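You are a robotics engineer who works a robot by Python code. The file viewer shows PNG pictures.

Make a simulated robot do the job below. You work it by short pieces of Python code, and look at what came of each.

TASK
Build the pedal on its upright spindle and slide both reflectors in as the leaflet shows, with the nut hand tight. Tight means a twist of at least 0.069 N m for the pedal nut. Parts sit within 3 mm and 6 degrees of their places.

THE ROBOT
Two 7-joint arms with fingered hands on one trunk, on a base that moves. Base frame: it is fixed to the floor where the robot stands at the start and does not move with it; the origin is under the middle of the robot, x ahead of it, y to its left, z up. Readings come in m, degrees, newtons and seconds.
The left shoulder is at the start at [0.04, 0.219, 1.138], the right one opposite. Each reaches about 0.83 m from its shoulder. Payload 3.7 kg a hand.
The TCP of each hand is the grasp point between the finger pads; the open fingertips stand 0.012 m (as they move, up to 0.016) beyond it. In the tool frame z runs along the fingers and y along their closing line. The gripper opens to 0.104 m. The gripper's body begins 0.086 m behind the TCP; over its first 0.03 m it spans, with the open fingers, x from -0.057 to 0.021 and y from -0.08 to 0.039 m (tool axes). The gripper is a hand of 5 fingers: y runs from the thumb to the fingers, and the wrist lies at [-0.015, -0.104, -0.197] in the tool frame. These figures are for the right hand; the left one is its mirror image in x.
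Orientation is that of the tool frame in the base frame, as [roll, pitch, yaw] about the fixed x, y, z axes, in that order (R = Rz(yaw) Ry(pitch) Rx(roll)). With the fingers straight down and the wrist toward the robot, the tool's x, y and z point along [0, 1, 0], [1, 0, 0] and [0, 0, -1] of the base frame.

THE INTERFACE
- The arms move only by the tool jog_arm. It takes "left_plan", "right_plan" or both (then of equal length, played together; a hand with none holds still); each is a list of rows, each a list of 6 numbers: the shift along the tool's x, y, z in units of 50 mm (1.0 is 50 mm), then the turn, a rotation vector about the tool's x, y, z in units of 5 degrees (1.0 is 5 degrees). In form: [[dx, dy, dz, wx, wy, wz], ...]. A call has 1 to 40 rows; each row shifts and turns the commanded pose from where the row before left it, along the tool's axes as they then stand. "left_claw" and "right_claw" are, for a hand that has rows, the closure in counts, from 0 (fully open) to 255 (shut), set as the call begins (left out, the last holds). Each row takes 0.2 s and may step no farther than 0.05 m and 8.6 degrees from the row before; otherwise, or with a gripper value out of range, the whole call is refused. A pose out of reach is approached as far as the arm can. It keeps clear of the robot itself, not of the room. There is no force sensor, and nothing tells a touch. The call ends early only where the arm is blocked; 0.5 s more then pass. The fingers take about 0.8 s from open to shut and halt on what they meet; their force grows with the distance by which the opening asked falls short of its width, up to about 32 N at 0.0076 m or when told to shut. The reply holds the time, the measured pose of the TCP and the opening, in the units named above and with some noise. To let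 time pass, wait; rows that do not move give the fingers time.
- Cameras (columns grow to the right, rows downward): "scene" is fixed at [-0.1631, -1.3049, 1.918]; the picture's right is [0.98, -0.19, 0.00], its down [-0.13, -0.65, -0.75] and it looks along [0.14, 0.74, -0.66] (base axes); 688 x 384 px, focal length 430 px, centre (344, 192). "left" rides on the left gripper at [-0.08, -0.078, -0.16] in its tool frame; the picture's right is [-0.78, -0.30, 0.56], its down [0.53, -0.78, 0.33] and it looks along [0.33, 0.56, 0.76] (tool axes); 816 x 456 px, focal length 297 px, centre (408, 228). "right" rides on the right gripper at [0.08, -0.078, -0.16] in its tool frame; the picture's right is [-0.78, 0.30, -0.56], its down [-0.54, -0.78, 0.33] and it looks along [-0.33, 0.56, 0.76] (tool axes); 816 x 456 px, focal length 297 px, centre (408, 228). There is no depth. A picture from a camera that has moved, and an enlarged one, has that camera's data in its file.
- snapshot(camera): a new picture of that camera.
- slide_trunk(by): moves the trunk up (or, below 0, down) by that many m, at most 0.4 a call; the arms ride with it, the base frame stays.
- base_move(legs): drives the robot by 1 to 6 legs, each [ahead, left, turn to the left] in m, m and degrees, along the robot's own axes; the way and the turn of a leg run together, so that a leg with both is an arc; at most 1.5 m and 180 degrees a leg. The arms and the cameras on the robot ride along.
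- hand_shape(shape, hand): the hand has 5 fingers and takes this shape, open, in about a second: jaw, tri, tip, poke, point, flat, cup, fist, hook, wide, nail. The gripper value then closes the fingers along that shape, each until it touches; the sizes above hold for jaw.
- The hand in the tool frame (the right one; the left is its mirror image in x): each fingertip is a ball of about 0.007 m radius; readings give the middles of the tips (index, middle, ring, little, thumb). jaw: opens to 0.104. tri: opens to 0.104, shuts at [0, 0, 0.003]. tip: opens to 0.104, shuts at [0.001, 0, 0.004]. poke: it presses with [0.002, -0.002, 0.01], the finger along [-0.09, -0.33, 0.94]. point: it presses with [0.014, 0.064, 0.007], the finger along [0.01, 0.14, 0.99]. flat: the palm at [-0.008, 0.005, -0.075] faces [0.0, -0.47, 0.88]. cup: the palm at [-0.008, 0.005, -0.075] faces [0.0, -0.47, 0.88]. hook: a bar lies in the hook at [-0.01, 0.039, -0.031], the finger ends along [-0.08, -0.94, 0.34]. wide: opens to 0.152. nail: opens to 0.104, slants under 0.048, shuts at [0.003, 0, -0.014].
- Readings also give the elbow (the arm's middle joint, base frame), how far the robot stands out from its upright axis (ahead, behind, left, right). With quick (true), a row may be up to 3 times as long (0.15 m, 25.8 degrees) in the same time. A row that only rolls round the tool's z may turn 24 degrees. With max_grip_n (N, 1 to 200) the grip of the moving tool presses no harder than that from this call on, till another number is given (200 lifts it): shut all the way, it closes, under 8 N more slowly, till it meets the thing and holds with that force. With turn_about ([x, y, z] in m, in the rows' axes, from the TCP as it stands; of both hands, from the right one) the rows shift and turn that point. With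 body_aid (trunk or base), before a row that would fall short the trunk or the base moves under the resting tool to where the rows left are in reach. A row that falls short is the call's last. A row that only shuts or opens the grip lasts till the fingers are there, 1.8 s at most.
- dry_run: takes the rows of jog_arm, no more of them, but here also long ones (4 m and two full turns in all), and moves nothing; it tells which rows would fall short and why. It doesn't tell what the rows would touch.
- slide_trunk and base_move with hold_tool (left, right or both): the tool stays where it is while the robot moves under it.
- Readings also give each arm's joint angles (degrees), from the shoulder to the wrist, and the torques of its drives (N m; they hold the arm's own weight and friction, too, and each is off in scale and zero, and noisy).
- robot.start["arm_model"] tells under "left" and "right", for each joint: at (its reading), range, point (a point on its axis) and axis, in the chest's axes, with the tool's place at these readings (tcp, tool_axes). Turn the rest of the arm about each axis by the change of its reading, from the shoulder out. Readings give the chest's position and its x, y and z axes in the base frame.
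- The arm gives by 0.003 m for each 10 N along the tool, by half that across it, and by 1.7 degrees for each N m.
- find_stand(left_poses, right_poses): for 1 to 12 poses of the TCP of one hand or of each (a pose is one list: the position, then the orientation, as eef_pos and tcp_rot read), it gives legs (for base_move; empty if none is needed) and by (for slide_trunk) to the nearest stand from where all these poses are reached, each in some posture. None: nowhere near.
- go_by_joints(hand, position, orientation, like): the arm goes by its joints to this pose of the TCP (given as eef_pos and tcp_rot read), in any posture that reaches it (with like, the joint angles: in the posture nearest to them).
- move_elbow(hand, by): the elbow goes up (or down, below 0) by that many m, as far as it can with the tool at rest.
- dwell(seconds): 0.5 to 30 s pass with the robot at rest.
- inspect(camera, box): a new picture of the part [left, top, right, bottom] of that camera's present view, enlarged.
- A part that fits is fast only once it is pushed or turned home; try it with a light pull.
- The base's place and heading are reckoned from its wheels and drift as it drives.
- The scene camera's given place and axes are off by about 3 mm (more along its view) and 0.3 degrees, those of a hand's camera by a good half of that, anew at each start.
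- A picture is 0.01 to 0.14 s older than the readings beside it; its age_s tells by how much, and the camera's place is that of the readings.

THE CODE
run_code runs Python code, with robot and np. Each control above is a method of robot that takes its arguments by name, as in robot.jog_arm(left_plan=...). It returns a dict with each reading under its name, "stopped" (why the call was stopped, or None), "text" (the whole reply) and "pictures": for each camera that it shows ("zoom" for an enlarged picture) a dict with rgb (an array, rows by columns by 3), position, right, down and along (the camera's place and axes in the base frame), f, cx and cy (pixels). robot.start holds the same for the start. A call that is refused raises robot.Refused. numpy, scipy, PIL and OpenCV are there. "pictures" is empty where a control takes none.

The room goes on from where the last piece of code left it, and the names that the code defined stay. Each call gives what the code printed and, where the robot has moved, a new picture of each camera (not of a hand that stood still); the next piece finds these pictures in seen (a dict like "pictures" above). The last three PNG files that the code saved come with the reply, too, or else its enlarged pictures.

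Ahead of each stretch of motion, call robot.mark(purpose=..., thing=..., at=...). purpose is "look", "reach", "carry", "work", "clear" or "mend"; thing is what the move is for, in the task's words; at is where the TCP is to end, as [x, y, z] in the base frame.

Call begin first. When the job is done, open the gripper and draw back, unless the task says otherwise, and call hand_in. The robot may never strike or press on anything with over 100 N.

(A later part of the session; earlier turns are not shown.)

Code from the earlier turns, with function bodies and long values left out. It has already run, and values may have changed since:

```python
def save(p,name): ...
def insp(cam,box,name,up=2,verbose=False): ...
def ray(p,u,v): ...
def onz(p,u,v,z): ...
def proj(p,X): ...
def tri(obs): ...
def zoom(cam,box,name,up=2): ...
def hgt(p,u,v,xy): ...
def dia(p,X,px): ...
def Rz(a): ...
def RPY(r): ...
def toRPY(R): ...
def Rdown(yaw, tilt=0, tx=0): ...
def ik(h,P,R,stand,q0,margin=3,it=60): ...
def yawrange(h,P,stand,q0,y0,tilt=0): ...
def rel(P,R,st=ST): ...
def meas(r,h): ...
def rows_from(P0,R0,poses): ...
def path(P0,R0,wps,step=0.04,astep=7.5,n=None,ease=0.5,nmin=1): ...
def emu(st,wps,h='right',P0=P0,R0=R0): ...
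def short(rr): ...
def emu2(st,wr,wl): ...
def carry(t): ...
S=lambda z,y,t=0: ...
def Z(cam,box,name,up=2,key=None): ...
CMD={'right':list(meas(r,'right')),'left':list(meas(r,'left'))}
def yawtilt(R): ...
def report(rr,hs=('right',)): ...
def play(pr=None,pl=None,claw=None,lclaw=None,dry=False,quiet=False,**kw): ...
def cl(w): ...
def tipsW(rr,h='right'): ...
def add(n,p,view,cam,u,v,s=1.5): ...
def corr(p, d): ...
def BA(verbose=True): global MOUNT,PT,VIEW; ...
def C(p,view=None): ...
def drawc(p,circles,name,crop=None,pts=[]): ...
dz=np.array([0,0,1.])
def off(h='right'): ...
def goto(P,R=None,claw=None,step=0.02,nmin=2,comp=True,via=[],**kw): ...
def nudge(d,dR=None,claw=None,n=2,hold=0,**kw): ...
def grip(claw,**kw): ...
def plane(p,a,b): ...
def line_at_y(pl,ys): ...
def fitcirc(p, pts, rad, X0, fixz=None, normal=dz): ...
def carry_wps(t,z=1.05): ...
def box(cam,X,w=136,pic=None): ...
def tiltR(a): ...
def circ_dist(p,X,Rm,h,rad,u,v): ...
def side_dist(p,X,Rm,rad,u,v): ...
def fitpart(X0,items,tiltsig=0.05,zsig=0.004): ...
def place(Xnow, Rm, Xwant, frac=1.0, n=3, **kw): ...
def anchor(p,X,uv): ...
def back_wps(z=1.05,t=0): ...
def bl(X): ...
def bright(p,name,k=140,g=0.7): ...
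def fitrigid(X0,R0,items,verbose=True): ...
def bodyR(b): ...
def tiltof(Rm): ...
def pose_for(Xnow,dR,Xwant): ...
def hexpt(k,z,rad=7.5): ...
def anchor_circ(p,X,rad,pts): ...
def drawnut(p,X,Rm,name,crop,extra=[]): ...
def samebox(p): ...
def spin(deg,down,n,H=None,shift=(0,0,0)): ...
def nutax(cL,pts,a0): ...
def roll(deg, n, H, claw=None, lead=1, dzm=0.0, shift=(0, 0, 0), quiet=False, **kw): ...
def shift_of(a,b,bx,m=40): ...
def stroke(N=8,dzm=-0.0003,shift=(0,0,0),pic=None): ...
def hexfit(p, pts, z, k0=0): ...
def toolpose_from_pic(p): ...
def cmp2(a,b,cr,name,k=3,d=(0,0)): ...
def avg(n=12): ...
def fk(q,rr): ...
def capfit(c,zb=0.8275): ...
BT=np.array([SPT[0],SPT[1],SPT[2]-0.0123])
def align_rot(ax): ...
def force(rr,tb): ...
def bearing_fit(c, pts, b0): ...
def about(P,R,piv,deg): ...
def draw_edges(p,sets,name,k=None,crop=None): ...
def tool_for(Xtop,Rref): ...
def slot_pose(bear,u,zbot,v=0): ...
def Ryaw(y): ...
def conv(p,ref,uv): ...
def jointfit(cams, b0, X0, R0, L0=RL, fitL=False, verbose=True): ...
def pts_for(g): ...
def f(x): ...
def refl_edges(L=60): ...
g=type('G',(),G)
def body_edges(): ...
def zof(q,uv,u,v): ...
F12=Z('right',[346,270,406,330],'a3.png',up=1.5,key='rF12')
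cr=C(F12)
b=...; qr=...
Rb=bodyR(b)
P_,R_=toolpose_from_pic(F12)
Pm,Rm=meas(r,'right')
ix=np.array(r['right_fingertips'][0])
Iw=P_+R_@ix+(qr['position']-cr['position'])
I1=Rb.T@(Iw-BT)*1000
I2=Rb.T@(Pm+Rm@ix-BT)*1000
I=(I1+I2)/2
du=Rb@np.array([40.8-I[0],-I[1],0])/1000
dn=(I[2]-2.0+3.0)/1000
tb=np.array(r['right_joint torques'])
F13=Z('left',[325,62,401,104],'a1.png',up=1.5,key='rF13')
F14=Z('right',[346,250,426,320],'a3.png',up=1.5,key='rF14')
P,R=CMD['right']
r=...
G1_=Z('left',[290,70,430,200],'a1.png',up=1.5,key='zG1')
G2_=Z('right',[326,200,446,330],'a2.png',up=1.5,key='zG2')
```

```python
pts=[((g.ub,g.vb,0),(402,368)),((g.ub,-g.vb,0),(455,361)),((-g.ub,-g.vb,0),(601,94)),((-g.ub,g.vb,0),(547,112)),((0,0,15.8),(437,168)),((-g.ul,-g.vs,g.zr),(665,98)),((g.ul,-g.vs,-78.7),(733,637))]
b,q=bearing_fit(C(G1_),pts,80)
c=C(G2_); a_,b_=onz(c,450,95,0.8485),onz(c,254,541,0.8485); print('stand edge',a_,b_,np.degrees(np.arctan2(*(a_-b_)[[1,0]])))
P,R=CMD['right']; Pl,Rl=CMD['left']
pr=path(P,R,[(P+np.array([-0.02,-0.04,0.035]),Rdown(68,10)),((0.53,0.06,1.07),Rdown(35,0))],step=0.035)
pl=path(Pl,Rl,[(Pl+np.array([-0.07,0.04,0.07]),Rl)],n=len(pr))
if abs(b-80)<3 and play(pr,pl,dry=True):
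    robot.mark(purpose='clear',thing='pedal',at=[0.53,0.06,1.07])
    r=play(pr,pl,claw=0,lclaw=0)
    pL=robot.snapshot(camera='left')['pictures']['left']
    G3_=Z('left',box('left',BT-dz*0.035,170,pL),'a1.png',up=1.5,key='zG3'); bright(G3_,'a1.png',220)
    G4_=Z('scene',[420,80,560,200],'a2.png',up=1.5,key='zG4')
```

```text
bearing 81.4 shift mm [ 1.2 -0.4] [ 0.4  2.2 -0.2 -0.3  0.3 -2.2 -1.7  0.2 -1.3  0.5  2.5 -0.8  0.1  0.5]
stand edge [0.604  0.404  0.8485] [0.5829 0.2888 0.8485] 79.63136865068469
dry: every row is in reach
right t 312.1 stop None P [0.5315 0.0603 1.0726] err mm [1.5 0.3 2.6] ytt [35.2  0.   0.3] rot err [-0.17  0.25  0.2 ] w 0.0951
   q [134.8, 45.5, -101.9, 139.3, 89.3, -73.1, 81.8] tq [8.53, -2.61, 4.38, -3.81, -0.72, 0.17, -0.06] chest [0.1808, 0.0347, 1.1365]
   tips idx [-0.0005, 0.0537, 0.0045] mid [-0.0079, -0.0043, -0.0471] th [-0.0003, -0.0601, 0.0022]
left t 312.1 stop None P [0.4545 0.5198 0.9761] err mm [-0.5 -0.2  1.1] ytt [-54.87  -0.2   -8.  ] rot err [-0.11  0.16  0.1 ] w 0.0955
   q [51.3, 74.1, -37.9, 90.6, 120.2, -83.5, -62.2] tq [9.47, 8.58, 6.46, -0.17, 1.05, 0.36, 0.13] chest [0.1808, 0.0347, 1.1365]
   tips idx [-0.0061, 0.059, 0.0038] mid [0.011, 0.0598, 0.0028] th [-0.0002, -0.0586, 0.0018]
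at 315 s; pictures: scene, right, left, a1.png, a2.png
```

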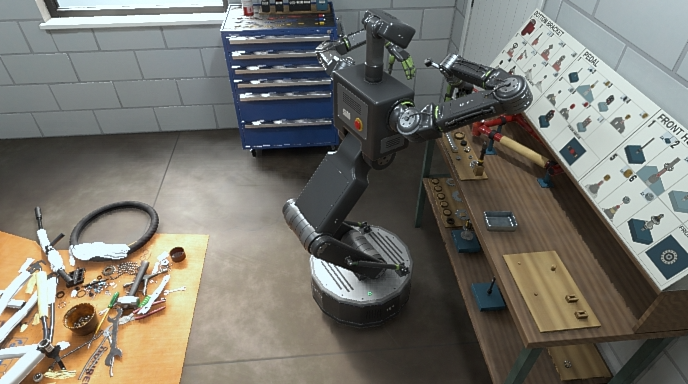

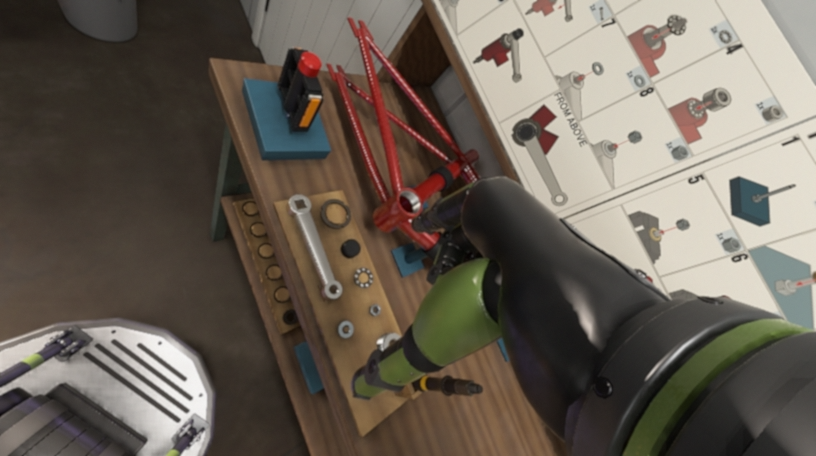

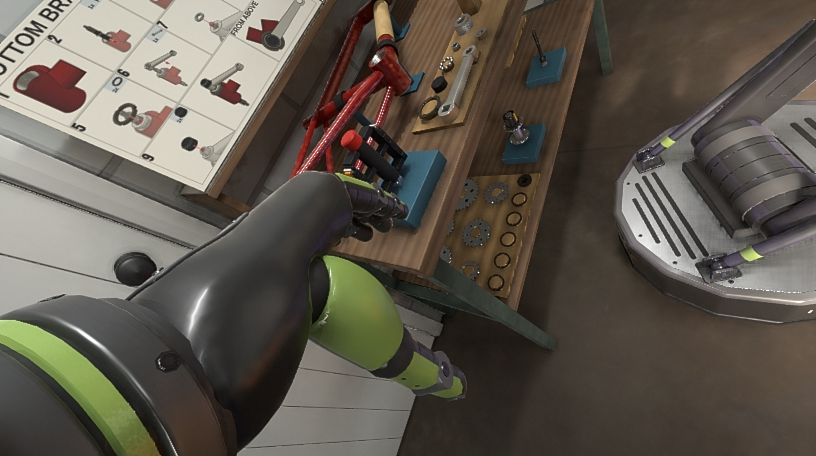

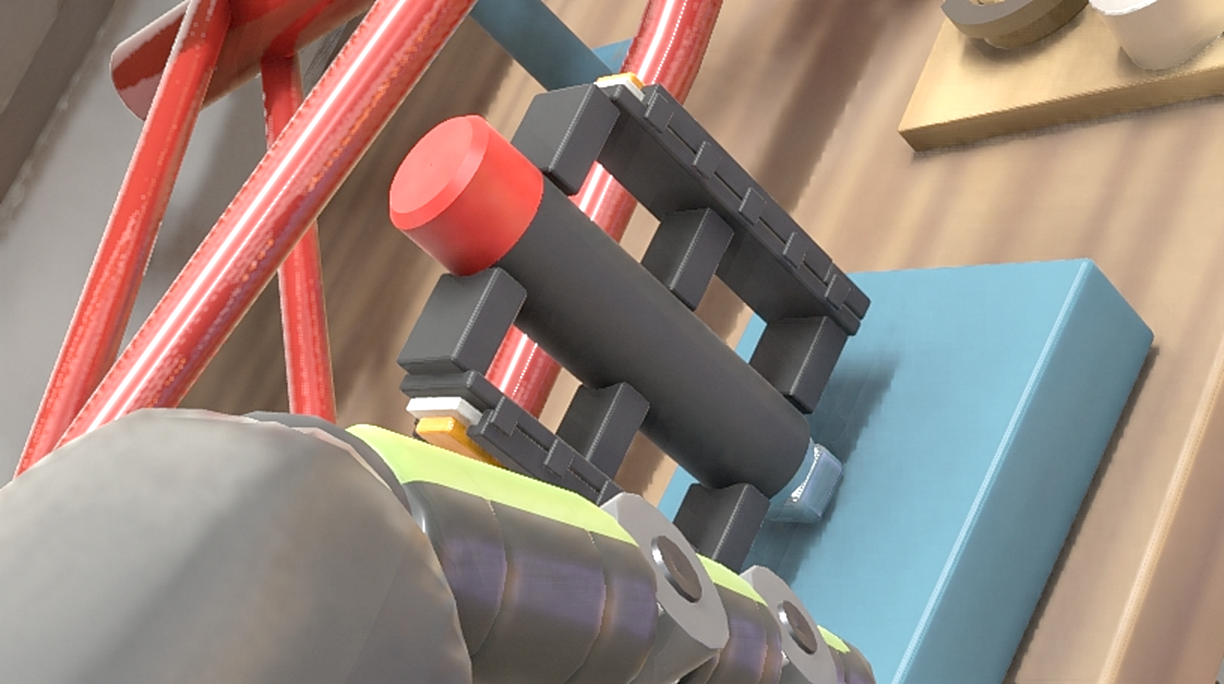

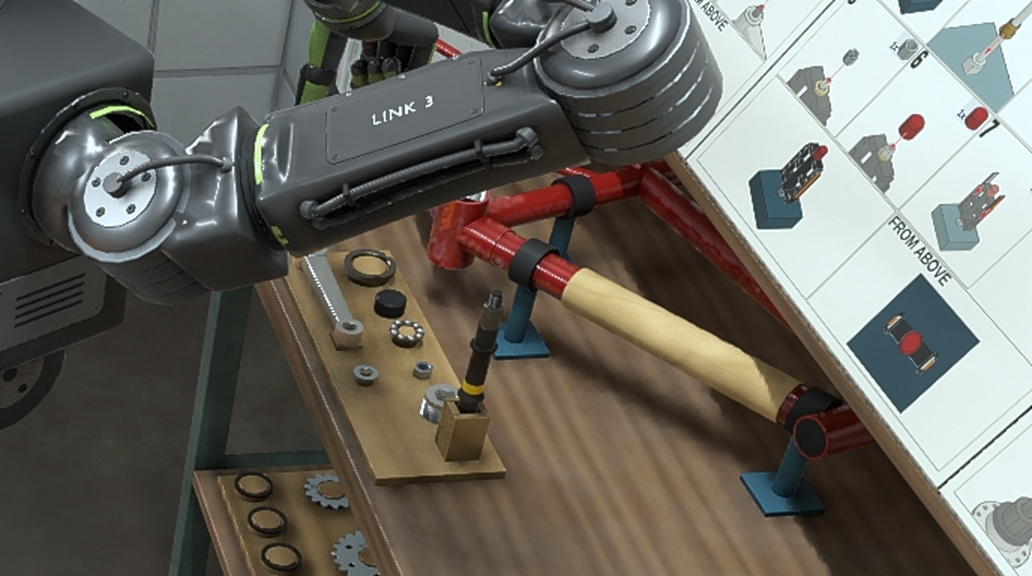

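Request:
hand_in()

```text
Handed in.
```

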